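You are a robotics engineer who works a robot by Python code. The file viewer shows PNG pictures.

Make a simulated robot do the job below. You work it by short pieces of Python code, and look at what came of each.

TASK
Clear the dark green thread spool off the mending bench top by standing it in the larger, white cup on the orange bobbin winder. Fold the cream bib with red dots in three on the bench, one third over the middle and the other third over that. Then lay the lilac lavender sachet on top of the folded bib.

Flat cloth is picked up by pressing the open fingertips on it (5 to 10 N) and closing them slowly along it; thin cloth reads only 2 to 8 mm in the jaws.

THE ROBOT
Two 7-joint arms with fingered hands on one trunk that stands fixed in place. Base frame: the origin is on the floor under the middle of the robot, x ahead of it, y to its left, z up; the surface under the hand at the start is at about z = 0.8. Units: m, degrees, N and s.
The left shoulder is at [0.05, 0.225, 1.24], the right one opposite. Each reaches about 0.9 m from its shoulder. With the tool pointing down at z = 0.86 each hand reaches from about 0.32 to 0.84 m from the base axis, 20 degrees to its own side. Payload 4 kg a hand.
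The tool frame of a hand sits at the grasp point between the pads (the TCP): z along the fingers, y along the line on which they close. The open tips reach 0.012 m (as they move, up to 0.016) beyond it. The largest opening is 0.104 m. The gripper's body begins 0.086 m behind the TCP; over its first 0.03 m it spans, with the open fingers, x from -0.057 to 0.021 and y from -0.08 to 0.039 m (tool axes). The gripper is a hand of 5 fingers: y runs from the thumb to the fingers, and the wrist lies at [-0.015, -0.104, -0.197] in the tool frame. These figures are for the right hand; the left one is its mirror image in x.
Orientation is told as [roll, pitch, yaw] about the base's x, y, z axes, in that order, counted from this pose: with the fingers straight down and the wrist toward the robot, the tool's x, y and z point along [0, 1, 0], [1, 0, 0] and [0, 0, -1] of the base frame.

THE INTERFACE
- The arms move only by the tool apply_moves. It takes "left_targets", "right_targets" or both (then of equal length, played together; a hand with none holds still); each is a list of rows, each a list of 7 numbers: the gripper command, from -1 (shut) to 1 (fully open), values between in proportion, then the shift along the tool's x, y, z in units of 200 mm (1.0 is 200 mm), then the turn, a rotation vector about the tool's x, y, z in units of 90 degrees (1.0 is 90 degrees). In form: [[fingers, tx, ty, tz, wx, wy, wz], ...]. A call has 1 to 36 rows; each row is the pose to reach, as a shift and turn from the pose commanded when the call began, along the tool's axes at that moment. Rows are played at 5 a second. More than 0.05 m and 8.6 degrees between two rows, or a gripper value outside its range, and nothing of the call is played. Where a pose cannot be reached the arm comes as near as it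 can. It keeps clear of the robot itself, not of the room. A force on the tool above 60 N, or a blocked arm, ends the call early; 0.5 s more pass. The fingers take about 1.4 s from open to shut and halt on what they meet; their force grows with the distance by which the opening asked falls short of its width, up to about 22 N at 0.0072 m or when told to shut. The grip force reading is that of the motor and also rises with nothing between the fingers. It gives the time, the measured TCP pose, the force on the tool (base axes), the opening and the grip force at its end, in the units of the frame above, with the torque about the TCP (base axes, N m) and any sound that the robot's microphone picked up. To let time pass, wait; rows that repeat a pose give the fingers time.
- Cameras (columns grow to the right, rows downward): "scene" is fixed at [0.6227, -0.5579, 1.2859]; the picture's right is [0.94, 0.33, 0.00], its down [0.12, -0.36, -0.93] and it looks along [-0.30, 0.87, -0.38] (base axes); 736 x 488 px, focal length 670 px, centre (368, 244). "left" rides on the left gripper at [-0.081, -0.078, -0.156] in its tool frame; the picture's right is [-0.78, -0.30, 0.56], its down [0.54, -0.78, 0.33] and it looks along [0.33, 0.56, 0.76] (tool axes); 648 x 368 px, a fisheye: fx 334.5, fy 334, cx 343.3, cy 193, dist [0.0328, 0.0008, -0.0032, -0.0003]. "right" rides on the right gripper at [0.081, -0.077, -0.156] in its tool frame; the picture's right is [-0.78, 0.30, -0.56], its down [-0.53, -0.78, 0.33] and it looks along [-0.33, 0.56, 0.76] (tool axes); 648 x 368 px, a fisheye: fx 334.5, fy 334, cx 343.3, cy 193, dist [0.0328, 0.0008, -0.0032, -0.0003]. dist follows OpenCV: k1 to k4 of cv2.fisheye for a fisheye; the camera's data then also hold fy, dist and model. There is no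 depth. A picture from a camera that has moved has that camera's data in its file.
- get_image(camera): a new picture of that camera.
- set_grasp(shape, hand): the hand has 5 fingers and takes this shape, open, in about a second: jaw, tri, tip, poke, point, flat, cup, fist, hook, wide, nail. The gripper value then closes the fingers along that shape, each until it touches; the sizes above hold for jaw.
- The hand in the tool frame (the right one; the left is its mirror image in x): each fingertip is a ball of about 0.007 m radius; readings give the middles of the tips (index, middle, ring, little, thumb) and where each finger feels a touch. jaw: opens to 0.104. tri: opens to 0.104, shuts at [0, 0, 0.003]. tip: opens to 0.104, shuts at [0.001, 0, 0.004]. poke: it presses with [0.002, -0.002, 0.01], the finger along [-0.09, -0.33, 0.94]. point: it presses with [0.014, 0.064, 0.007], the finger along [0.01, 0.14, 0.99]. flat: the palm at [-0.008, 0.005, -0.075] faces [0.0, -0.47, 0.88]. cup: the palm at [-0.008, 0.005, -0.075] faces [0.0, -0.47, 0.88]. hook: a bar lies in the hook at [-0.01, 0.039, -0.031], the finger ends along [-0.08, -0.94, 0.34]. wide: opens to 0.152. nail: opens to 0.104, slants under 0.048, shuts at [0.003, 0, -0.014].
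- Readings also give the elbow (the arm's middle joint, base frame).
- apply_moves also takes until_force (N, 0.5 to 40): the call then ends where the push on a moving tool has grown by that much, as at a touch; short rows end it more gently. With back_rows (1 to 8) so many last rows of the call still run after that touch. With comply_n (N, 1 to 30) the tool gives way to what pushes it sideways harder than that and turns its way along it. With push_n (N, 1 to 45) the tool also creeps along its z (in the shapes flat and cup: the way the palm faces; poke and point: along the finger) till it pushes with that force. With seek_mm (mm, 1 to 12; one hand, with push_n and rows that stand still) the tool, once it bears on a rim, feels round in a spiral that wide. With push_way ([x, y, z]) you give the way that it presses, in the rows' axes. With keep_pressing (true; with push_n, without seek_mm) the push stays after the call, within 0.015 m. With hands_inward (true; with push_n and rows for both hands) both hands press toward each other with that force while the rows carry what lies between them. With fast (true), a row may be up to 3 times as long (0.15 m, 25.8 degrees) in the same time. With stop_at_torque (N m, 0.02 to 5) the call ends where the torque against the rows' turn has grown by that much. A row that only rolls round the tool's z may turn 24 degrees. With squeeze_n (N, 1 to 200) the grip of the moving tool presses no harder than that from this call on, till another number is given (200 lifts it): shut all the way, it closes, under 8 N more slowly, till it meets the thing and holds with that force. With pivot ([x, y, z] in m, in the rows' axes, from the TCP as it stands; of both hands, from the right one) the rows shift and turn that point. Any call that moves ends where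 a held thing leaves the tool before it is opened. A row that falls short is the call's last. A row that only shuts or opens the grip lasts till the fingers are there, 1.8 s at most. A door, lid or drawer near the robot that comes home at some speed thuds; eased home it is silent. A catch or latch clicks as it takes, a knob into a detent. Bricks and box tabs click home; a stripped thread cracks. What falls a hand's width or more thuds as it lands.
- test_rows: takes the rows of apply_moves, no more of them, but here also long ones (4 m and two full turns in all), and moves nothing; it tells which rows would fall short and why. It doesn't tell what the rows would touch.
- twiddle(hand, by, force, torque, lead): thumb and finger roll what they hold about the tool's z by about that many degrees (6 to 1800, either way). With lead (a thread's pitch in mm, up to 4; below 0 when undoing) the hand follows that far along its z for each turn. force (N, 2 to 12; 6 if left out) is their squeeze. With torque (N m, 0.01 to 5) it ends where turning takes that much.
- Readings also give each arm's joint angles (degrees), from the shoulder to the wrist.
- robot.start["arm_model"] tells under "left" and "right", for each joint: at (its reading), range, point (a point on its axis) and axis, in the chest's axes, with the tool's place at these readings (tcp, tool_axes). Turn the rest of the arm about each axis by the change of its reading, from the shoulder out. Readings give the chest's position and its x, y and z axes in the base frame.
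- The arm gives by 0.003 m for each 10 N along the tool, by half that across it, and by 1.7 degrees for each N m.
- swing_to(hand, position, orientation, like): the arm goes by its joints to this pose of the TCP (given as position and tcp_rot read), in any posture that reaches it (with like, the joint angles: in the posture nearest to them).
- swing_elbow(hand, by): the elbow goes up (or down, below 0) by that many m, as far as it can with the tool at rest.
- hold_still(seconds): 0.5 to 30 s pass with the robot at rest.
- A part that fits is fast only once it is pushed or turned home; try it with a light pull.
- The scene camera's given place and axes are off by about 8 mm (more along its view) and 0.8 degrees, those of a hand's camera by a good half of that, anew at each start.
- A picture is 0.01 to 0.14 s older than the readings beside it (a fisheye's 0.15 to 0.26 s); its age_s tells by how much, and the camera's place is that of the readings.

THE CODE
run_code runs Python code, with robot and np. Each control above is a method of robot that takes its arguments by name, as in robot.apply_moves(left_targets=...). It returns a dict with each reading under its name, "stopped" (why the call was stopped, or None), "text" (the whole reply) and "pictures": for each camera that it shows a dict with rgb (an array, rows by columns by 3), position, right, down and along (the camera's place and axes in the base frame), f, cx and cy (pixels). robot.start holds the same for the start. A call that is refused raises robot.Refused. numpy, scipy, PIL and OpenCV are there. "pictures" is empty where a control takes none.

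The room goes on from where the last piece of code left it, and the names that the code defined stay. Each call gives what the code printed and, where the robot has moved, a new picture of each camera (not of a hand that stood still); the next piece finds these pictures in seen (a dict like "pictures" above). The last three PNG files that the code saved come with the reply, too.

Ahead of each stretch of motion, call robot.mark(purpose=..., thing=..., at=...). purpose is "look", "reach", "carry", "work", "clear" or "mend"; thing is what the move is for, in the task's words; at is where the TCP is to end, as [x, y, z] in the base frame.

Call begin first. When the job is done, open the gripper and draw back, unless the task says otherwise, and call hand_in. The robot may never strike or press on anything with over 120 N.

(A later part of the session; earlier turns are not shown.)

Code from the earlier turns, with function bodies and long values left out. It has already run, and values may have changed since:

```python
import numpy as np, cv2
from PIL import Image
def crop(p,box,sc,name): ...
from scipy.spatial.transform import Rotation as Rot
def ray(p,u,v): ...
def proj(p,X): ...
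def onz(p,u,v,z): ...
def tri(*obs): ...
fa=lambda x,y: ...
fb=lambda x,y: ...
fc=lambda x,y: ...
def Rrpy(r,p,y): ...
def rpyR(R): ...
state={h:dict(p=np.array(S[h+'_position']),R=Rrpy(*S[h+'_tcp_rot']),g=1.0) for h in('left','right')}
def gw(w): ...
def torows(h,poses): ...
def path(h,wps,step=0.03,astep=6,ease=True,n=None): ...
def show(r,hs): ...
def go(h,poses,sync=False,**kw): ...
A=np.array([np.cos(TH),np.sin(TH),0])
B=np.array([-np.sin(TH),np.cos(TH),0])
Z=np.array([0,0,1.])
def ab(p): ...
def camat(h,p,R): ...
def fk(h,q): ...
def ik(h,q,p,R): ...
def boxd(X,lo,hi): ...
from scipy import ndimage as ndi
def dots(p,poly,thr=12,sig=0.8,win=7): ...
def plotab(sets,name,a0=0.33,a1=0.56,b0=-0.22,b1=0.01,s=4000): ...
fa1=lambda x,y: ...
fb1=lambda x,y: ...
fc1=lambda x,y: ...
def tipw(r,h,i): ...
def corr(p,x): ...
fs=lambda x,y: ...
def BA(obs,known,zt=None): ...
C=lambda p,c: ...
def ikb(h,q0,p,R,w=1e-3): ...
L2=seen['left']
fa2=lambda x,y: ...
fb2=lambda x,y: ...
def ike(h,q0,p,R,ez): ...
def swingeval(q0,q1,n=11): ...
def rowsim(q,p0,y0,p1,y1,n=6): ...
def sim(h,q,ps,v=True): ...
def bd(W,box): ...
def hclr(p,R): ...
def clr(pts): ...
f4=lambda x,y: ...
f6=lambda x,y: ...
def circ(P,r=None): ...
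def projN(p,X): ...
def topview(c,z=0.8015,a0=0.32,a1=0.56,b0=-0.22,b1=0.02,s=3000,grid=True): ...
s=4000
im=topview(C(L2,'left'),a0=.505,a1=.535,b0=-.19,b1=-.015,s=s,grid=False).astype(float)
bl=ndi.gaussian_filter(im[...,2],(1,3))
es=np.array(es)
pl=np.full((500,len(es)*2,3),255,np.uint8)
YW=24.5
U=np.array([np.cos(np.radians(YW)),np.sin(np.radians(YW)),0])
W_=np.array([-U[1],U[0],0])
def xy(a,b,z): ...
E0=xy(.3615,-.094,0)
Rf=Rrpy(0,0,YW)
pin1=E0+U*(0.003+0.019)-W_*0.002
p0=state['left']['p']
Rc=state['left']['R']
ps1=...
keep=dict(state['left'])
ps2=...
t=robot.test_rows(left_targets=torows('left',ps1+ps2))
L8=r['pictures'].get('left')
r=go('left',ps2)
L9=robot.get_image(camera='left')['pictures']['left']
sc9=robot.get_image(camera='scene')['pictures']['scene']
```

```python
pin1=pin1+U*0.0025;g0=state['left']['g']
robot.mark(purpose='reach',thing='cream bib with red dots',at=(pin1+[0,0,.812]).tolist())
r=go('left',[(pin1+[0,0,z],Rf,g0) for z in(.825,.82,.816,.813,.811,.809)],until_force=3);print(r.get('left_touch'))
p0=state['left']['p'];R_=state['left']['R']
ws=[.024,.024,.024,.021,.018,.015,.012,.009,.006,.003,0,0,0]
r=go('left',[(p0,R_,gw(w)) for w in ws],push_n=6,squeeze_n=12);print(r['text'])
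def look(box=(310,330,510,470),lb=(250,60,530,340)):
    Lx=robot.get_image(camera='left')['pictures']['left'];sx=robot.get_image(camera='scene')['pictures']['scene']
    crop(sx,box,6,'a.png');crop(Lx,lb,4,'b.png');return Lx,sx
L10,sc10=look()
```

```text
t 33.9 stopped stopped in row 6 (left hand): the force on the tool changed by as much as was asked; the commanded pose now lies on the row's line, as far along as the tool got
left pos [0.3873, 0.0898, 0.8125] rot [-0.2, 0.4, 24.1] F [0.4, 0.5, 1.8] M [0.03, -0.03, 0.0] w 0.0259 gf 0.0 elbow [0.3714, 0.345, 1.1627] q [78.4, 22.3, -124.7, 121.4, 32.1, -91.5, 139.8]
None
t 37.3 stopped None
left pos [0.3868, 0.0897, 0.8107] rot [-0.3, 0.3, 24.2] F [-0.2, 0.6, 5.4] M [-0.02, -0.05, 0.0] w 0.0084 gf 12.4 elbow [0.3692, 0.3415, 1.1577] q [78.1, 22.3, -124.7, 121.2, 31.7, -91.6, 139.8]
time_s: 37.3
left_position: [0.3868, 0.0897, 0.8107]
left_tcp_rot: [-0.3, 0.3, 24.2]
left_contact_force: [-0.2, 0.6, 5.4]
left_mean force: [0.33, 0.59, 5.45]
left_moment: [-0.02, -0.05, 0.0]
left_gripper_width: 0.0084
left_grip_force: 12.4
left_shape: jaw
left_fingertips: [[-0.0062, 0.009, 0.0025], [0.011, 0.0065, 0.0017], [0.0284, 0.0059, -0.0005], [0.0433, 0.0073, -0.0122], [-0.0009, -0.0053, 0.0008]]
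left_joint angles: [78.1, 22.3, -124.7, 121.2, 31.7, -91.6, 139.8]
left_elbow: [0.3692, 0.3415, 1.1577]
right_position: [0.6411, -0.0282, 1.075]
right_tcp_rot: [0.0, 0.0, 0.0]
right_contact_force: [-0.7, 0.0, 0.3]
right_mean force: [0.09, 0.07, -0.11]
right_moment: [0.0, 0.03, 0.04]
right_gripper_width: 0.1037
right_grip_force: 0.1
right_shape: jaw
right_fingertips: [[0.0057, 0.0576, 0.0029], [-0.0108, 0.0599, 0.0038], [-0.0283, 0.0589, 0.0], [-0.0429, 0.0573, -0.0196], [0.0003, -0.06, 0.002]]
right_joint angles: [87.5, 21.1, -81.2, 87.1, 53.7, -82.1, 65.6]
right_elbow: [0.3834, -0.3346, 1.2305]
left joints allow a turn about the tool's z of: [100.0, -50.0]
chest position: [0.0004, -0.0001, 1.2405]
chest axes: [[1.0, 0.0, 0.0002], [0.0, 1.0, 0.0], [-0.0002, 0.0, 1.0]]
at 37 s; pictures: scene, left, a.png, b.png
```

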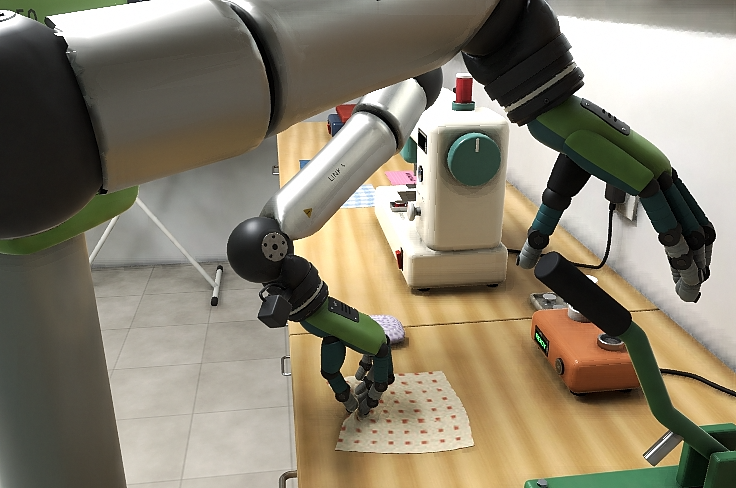

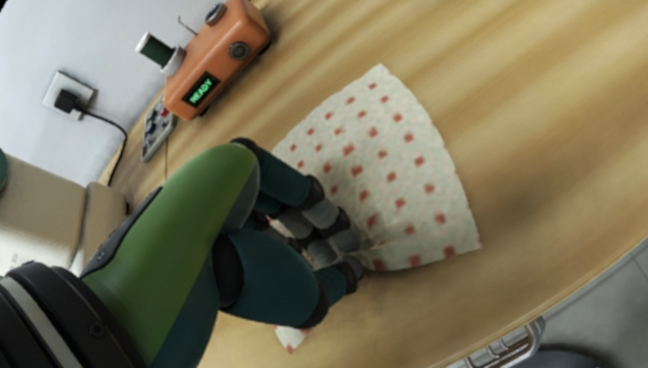

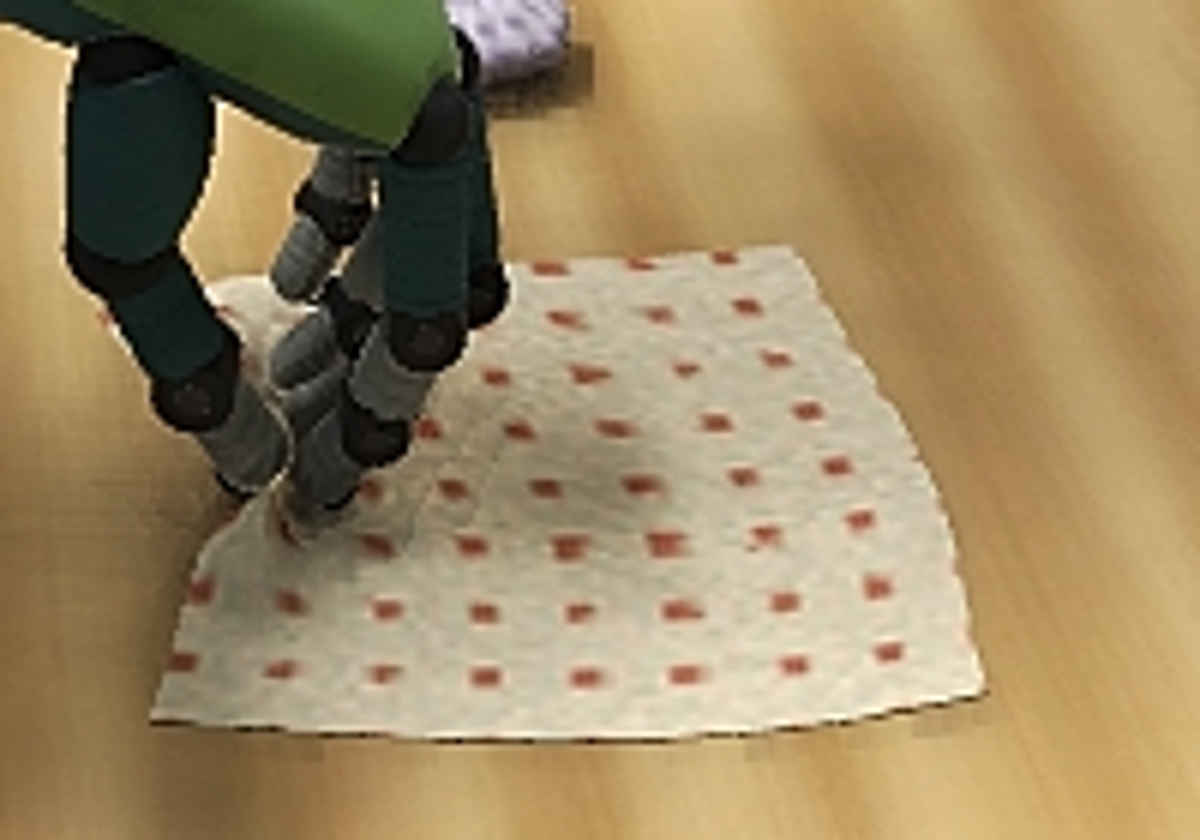

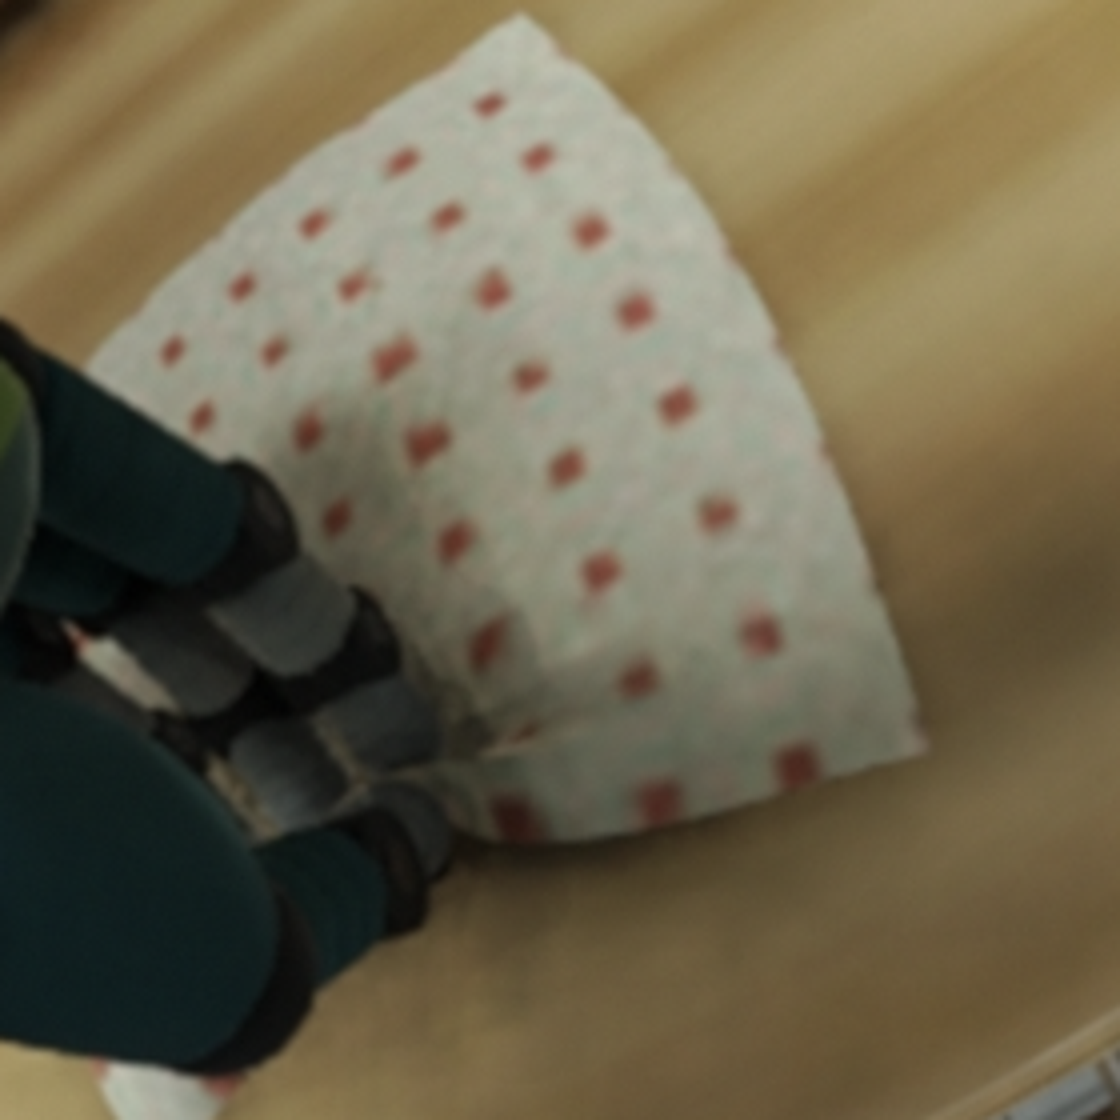

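```python
Image.fromarray(np.hstack([topview(C(L10,'left')),topview(C(sc10,'scene'))])).save('c.png')
p0=state['left']['p'];pinch0=p0.copy();print(ab(p0))
robot.mark(purpose='work',thing='cream bib with red dots',at=(p0+U*.06+[0,0,.004]).tolist())
ps=path('left',[(p0+U*.003+[0,0,.014],Rf,-1),(p0+U*.012+[0,0,.027],Rf,-1),(p0+U*.026+[0,0,.032],Rf,-1)],step=.008)
r=go('left',ps)
L11,sc11=look()
```

```text
[ 0.3854 -0.0957  0.8107]
t 39.1 stopped None
left pos [0.41, 0.1011, 0.8418] rot [0.3, 0.1, 24.7] F [-1.3, 0.4, -0.3] M [0.04, 0.02, 0.0] w 0.0083 gf 12.5 elbow [0.3706, 0.3574, 1.1863] q [82.7, 25.3, -122.5, 122.4, 35.9, -90.5, 136.0]
at 39 s; pictures: scene, left, c.png, a.png, b.png
```

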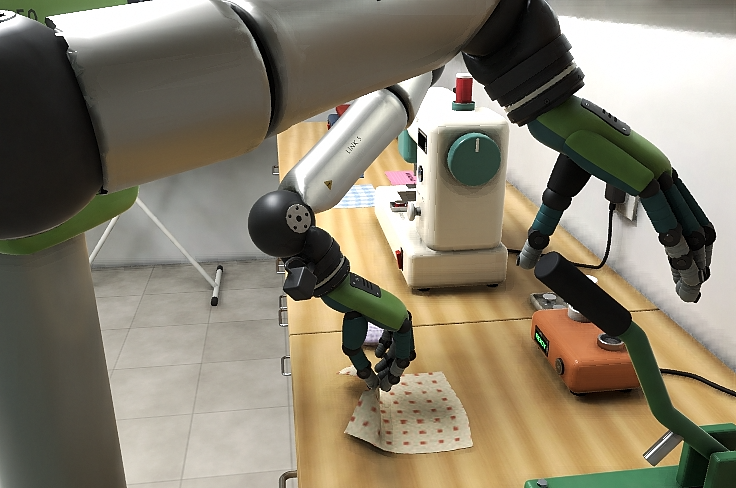

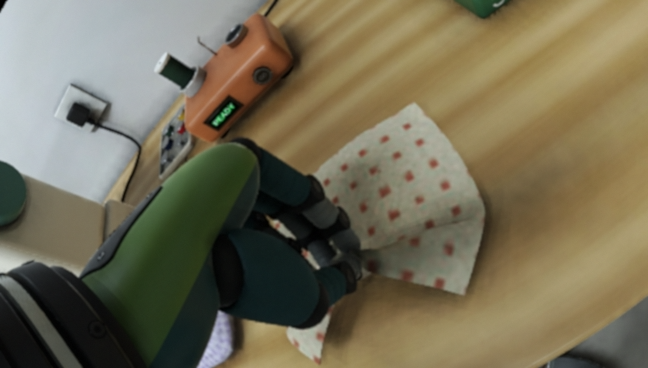

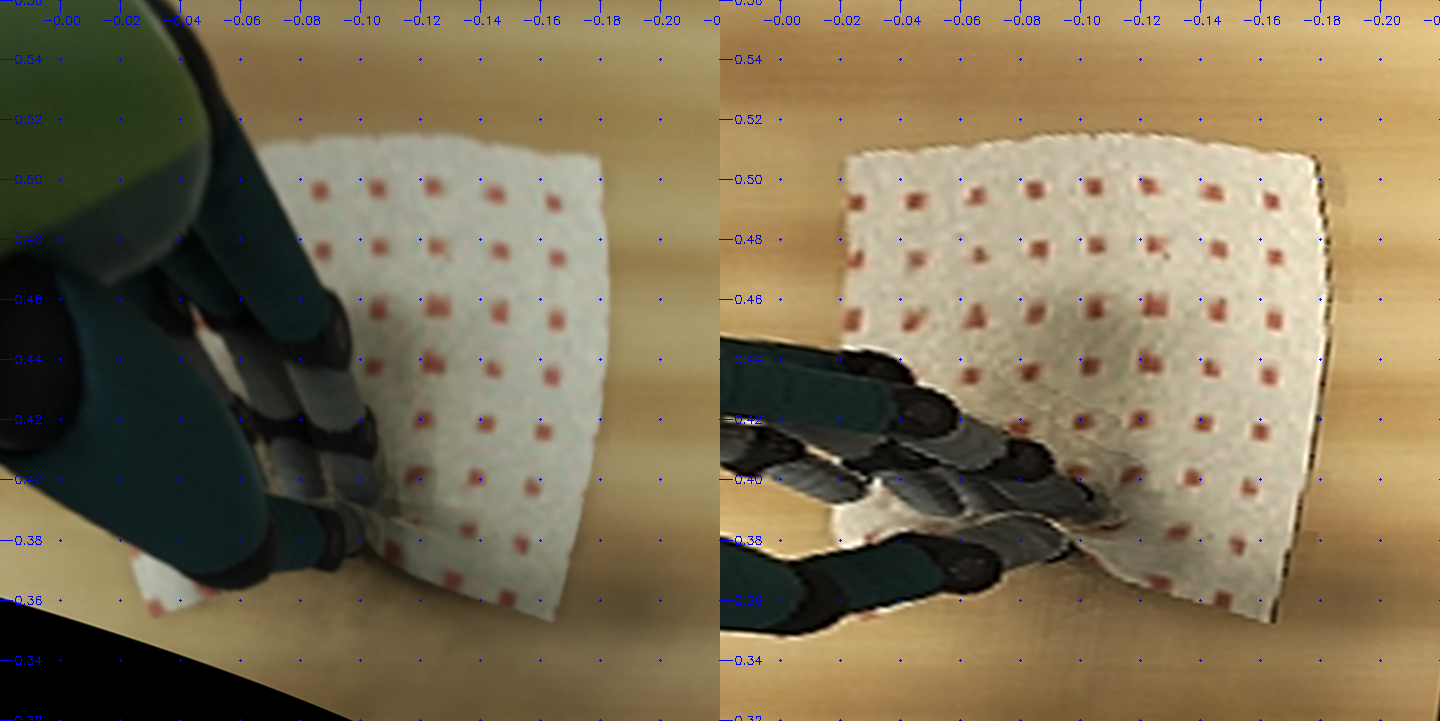

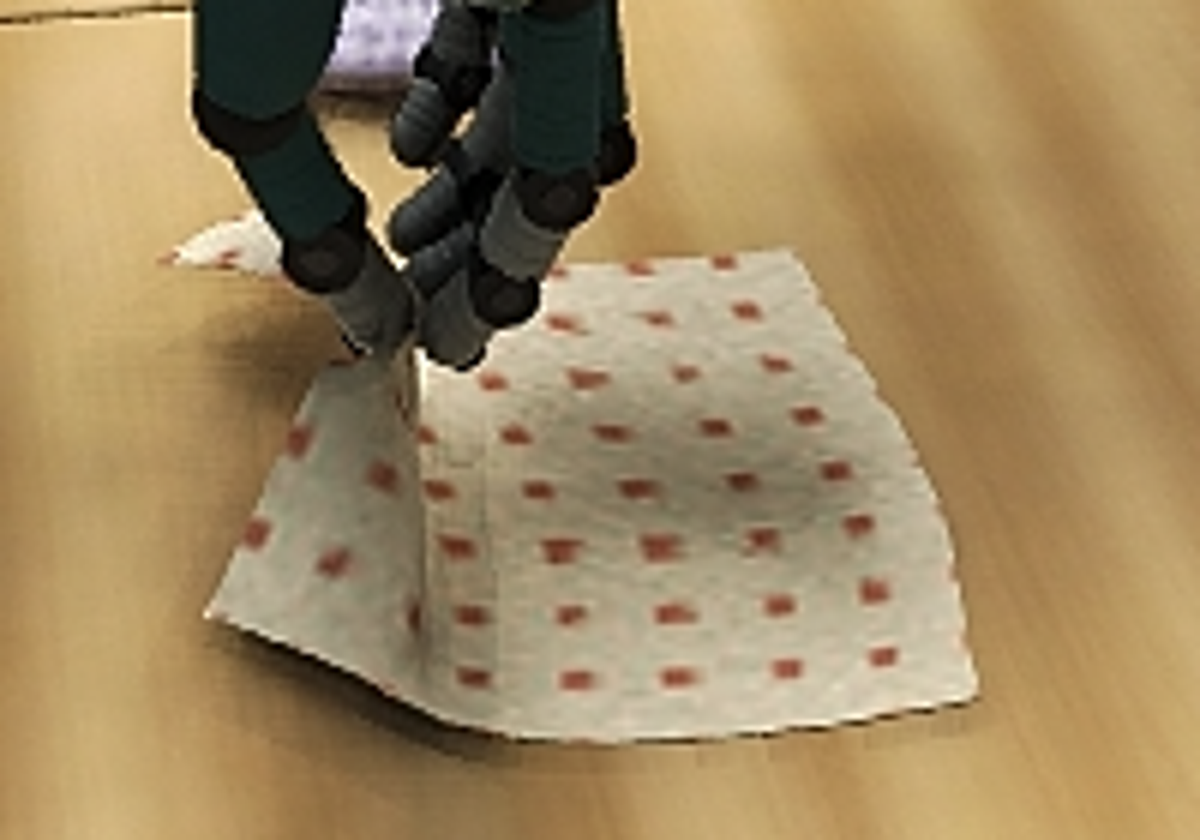

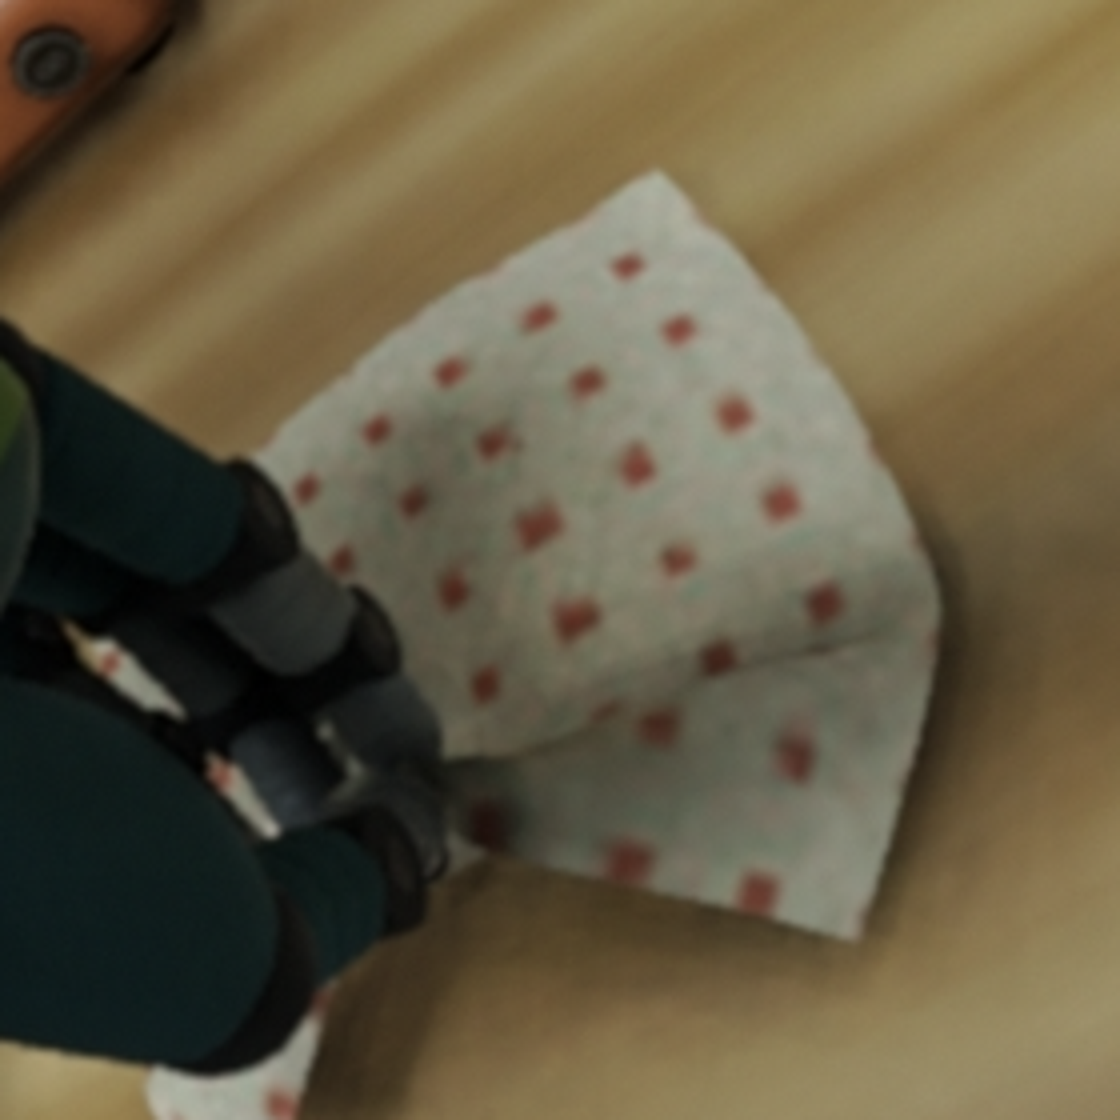

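```python
def Rp_(pit,yaw=YW): return Rot.from_euler('z',yaw,degrees=True).as_matrix()@Rrpy(0,pit,0)
print(Rp_(50)[:,2])
ps=path('left',[(pinch0+U*.040+[0,0,.032],Rp_(30),-1),(pinch0+U*.052+[0,0,.024],Rp_(55),-1)],step=.008,astep=6.5)
sim('left',r['left_joint angles'],ps)
t=robot.test_rows(left_targets=torows('left',ps));print(t['text'])
if 'every row is in reach' in t['text']:
    r=go('left',ps);L12,sc12=look()
```

```text
[-0.6971 -0.3177 -0.6428]
[ 0.4128 -0.0969  0.8427] [ 0.  3. 24.] -1.0 [  83.   27. -122.  122.   38.  -87.  134.] 0.0001 arm 0.123 hand 0.028
[ 0.4147 -0.097   0.8427] [ 0.  7. 25.] -1.0 [  84.   29. -120.  121.   42.  -83.  130.] 0.0 arm 0.124 hand 0.022
[ 0.4171 -0.0971  0.8427] [ 0. 13. 25.] -1.0 [  85.   31. -119.  119.   47.  -78.  125.] 0.0 arm 0.124 hand 0.016
[ 0.4198 -0.0972  0.8427] [ 0. 18. 25.] -1.0 [  85.   33. -117.  117.   54.  -74.  120.] 0.0 arm 0.123 hand 0.009
[ 0.4227 -0.0973  0.8427] [ 0. 24. 25.] -1.0 [  85.   34. -116.  113.   61.  -70.  113.] 0.0 arm 0.122 hand 0.002
[ 0.4256 -0.0974  0.8427] [ 0. 31. 25.] -1.0 [  85.   35. -115.  109.   69.  -67.  105.] 0.0 arm 0.118 hand 0.0
[ 0.4285 -0.0976  0.8419] [ 0. 37. 25.] -1.0 [  84.   36. -113.  105.   77.  -66.   97.] 0.0 arm 0.113 hand 0.0
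[ 0.4313 -0.0977  0.8402] [ 0. 42. 25.] -1.0 [  83.   36. -112.  100.   85.  -66.   90.] 0.0 arm 0.106 hand 0.0
[ 0.4337 -0.0978  0.8381] [ 0. 48. 25.] -1.0 [  81.   36. -110.   95.   91.  -66.   83.] 0.0 arm 0.099 hand 0.0
[ 0.4358 -0.0979  0.8362] [ 0. 52. 25.] -1.0 [  80.   35. -109.   91.   96.  -68.   78.] 0.0 arm 0.093 hand 0.0
[ 0.4373 -0.0979  0.8347] [ 0. 55. 25.] -1.0 [  79.   34. -108.   88.  100.  -69.   74.] 0.0 arm 0.089 hand 0.0
every row is in reach
left fingertips at the last pose, as now bent (base frame): [[0.439, 0.107, 0.823], [0.432, 0.122, 0.826], [0.426, 0.138, 0.828], [0.429, 0.156, 0.834], [0.431, 0.109, 0.836]]
t 41.8 stopped None
left pos [0.4336, 0.1104, 0.8336] rot [-0.1, 54.7, 24.3] F [-0.3, 1.2, -0.2] M [-0.01, 0.0, -0.03] w 0.0085 gf 12.3 elbow [0.342, 0.4087, 1.1727] q [77.7, 34.6, -107.2, 88.2, 98.5, -69.4, 74.6]
at 42 s; pictures: scene, left, a.png, b.png
```

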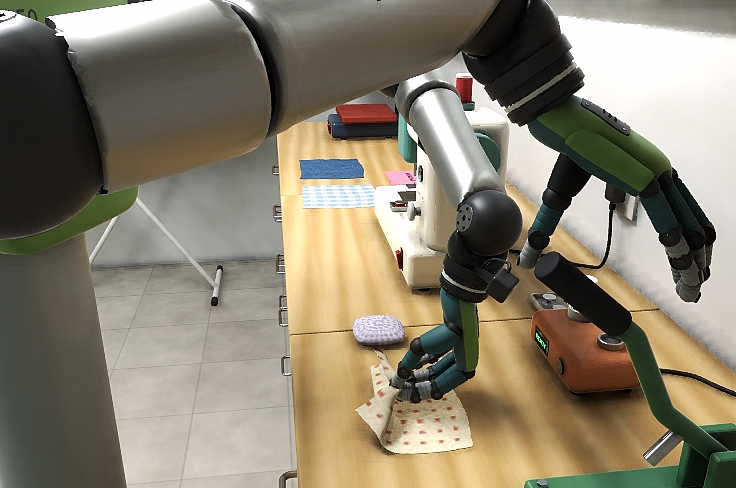

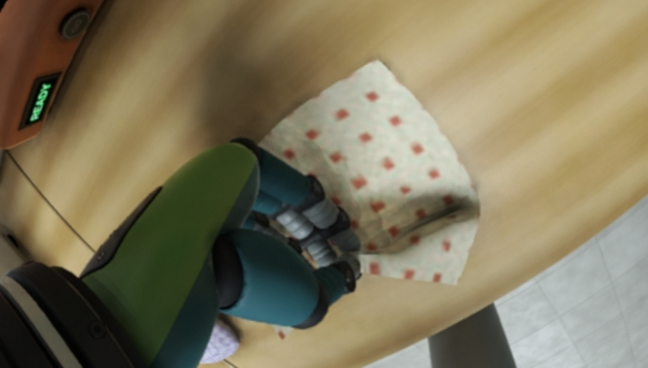

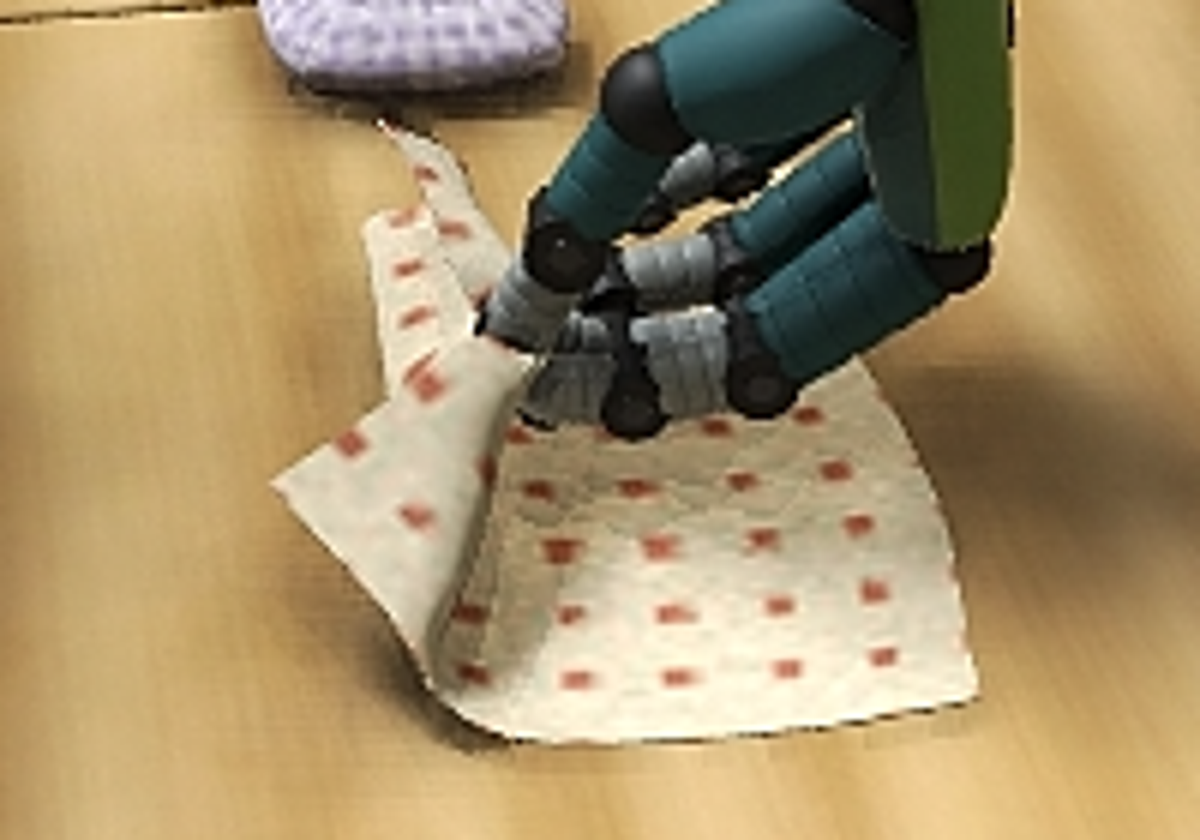

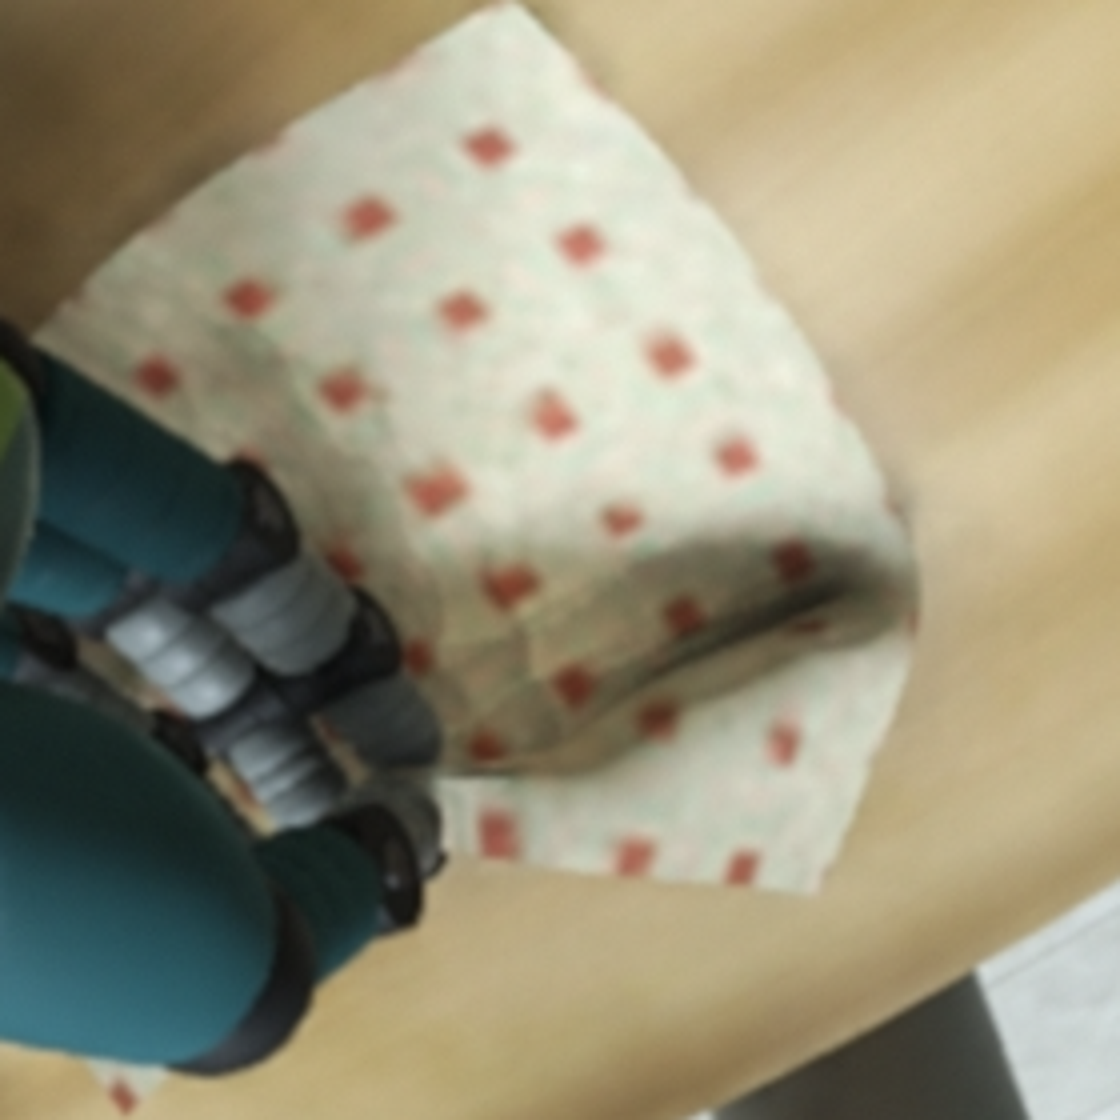

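```python
cs=C(sc12,'scene');cl=C(L12,'left')
fS=lambda x,y:(310+(x+.5)/6-.5,330+(y+.5)/6-.5);fL=lambda x,y:(250+(x+.5)/4-.5,60+(y+.5)/4-.5)
def t2(s,l): X,e=tri((cs,*fS(*s)),(cl,*fL(*l)));return ab(X),e
for n,s,l in(('corner',(273,484),(820,892)),('e1',(350,443),(743,868)),('e2',(425,380),(635,858)),('r2',(415,517),(785,743)),('r4',(473,673),(793,560)),('r5',(577,680),(735,457)),('farR',(976,697),(515,0)),('leftcorner',(385,125),(122,1098))): print(n,*t2(s,l))
Image.fromarray(np.hstack([topview(cl),topview(cs)])).save('c.png')
```

```text
corner [ 0.3794 -0.1374  0.8318] [0.0008, 0.0008]
e1 [ 0.3948 -0.1324  0.836 ] [0.0008, 0.0008]
e2 [ 0.411  -0.1238  0.8424] [0.0013, 0.0013]
r2 [ 0.4051 -0.1476  0.8291] [0.0007, 0.0007]
r4 [ 0.4141 -0.1611  0.8029] [0.0007, 0.0007]
r5 [ 0.4334 -0.1637  0.8013] [0.0006, 0.0006]
farR [ 0.5054 -0.1808  0.803 ] [0.0004, 0.0004]
leftcorner [ 0.4174 -0.0232  0.8394] [0.0009, 0.0009]
at 42 s; pictures: c.png
```

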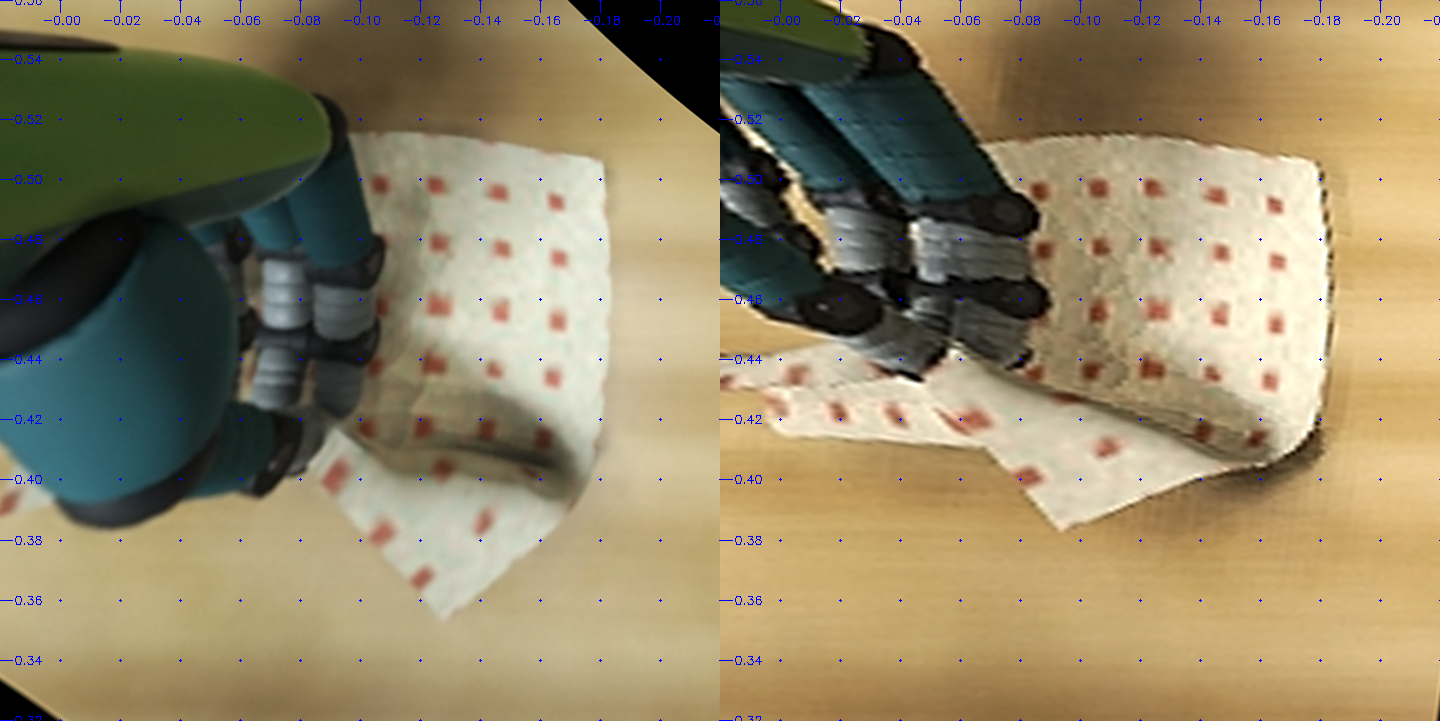

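```python
p0=state['left']['p']
ps=[(p0+U*.004,Rp_(55),-1),(p0+U*.009,Rp_(55),-1),(p0+U*.013,Rp_(54),gw(.006)),(p0+U*.016,Rp_(53),gw(.012)),(p0+U*.019,Rp_(51),gw(.017)),(p0+U*.022,Rp_(49),gw(.021))]
r=go('left',ps);L13,sc13=look();print([ab(tipw(r,'left',i)) for i in range(5)])
```

```text
t 43.7 stopped None
left pos [0.4545, 0.1194, 0.8332] rot [0.5, 48.9, 24.9] F [-0.2, -0.1, -0.6] M [0.02, 0.0, -0.02] w 0.02 gf 0.0 elbow [0.344, 0.4072, 1.183] q [80.2, 34.3, -109.3, 88.5, 94.5, -67.7, 76.8]
[array([ 0.466 , -0.1059,  0.8174]), array([ 0.4672, -0.0891,  0.8176]), array([ 0.4721, -0.0723,  0.8197]), array([ 0.4832, -0.0575,  0.8267]), array([ 0.4449, -0.0994,  0.8449])]
at 44 s; pictures: scene, left, a.png, b.png
```

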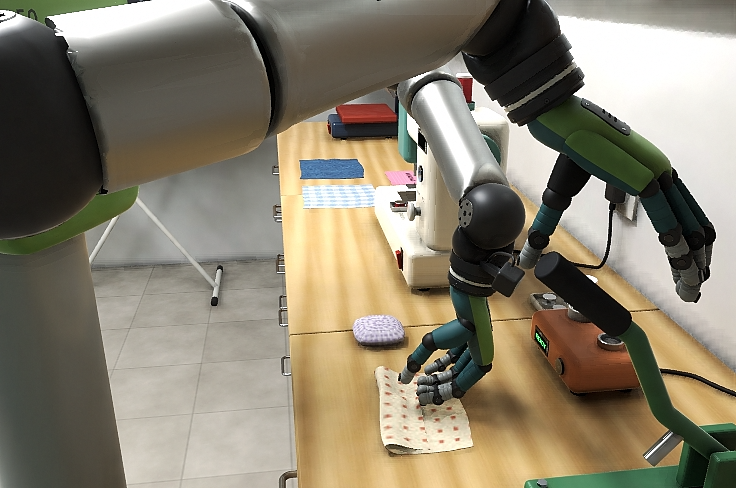

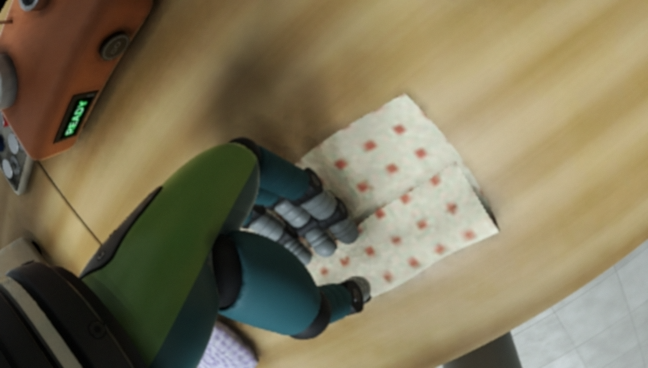

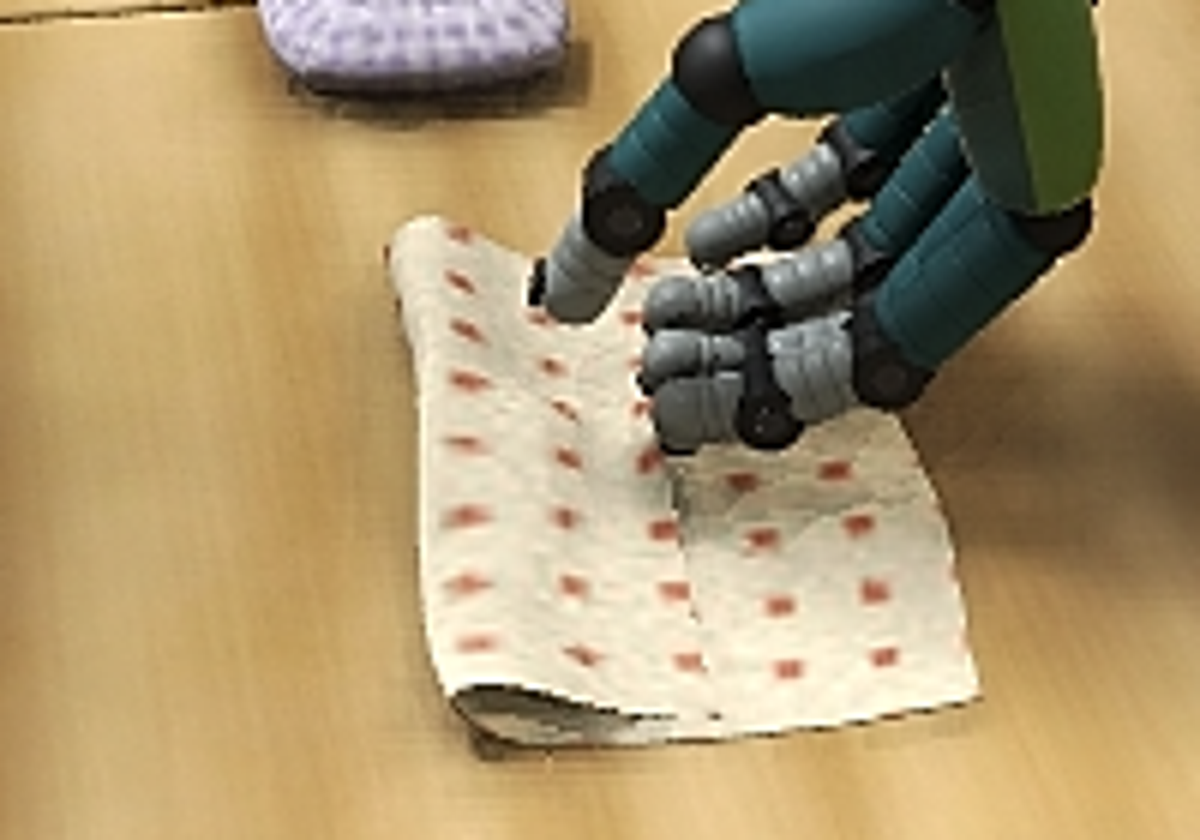

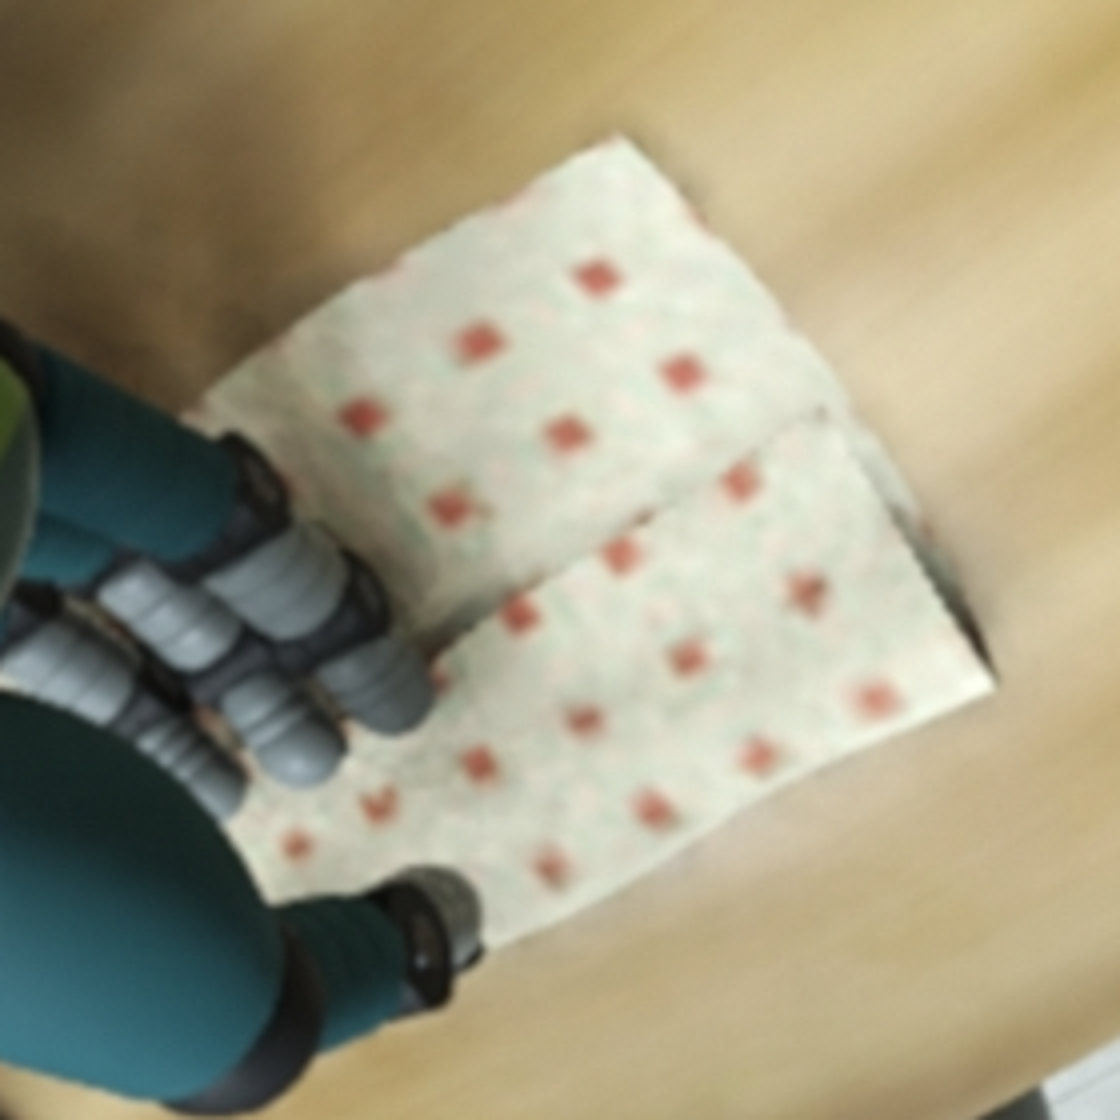

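```python
cs=C(sc13,'scene');cl=C(L13,'left')
for n,s,l in(('corner',(718,716),(822,410)),('e1',(688,661),(741,482)),('e2',(675,591),(622,553)),('e3',(663,530),(519,613)),('r2',(582,655),(806,591)),('r3',(475,643),(876,699)),('r3b',(466,516),(652,809)),('r3c',(466,442),(551,866)),('crease',(450,697),(997,685))): print(n,*t2(s,l))
Image.fromarray(np.hstack([topview(cl,z=.803),topview(cs,z=.803)])).save('c.png')
```

```text
corner [ 0.4577 -0.1795  0.8023] [0.0014, 0.0014]
e1 [ 0.4558 -0.1632  0.8022] [0.0017, 0.0017]
e2 [ 0.4576 -0.1422  0.8022] [0.0016, 0.0016]
e3 [ 0.4593 -0.1234  0.8024] [0.0017, 0.0017]
r2 [ 0.4358 -0.1611  0.804 ] [0.0017, 0.0017]
r3 [ 0.4154 -0.1603  0.8081] [0.0018, 0.0018]
r3b [ 0.4202 -0.1201  0.8073] [0.0017, 0.0017]
r3c [ 0.4232 -0.1018  0.8114] [0.0018, 0.0018]
crease [ 0.4074 -0.1775  0.8106] [0.0012, 0.0012]
at 44 s; pictures: c.png
```

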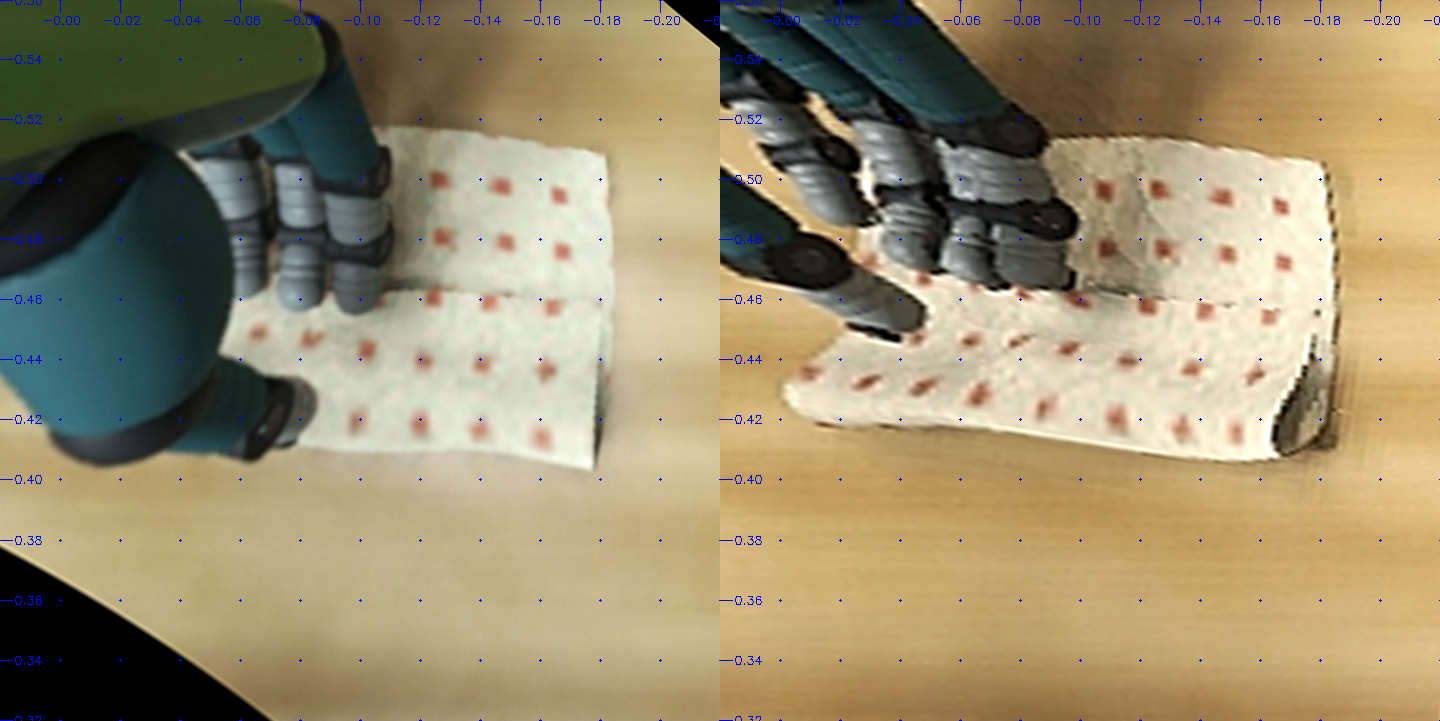

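```python
E1=xy(.5145,-.102,0)
pin2=E1-U*(0.003+0.0195)-W_*0.003
ps=path('left',[(state['left']['p']+U*.015+[0,0,.006],Rp_(28),gw(.024)),(pin2+[0,0,.832],Rf,gw(.024))],step=.01,astep=6.5)
t=robot.test_rows(left_targets=torows('left',ps));print(t['text'])
robot.mark(purpose='reach',thing='cream bib with red dots',at=(pin2+[0,0,.812]).tolist())
r=go('left',ps);L14,sc14=look();print([ab(tipw(r,'left',i)) for i in range(5)])
Image.fromarray(np.hstack([topview(C(L14,'left'),z=.802),topview(C(sc14,'scene'),z=.802)])).save('c.png')
```

```text
every row is in reach
left fingertips at the last pose, as now bent (base frame): [[0.503, 0.132, 0.826], [0.496, 0.148, 0.826], [0.49, 0.164, 0.83], [0.486, 0.178, 0.842], [0.469, 0.123, 0.827]]
t 46.1 stopped None
left pos [0.4852, 0.1294, 0.8297] rot [0.3, -0.1, 24.7] F [-0.5, 0.0, 0.3] M [-0.01, 0.01, 0.01] w 0.0254 gf 0.2 elbow [0.3608, 0.3823, 1.1977] q [84.3, 29.3, -122.4, 111.5, 36.2, -79.2, 125.9]
[array([ 0.5089, -0.1119,  0.8266]), array([ 0.5101, -0.0943,  0.8256]), array([ 0.5124, -0.0782,  0.8303]), array([ 0.5145, -0.0635,  0.8417]), array([ 0.4718, -0.1044,  0.8269])]
at 46 s; pictures: scene, left, a.png, b.png, c.png
```

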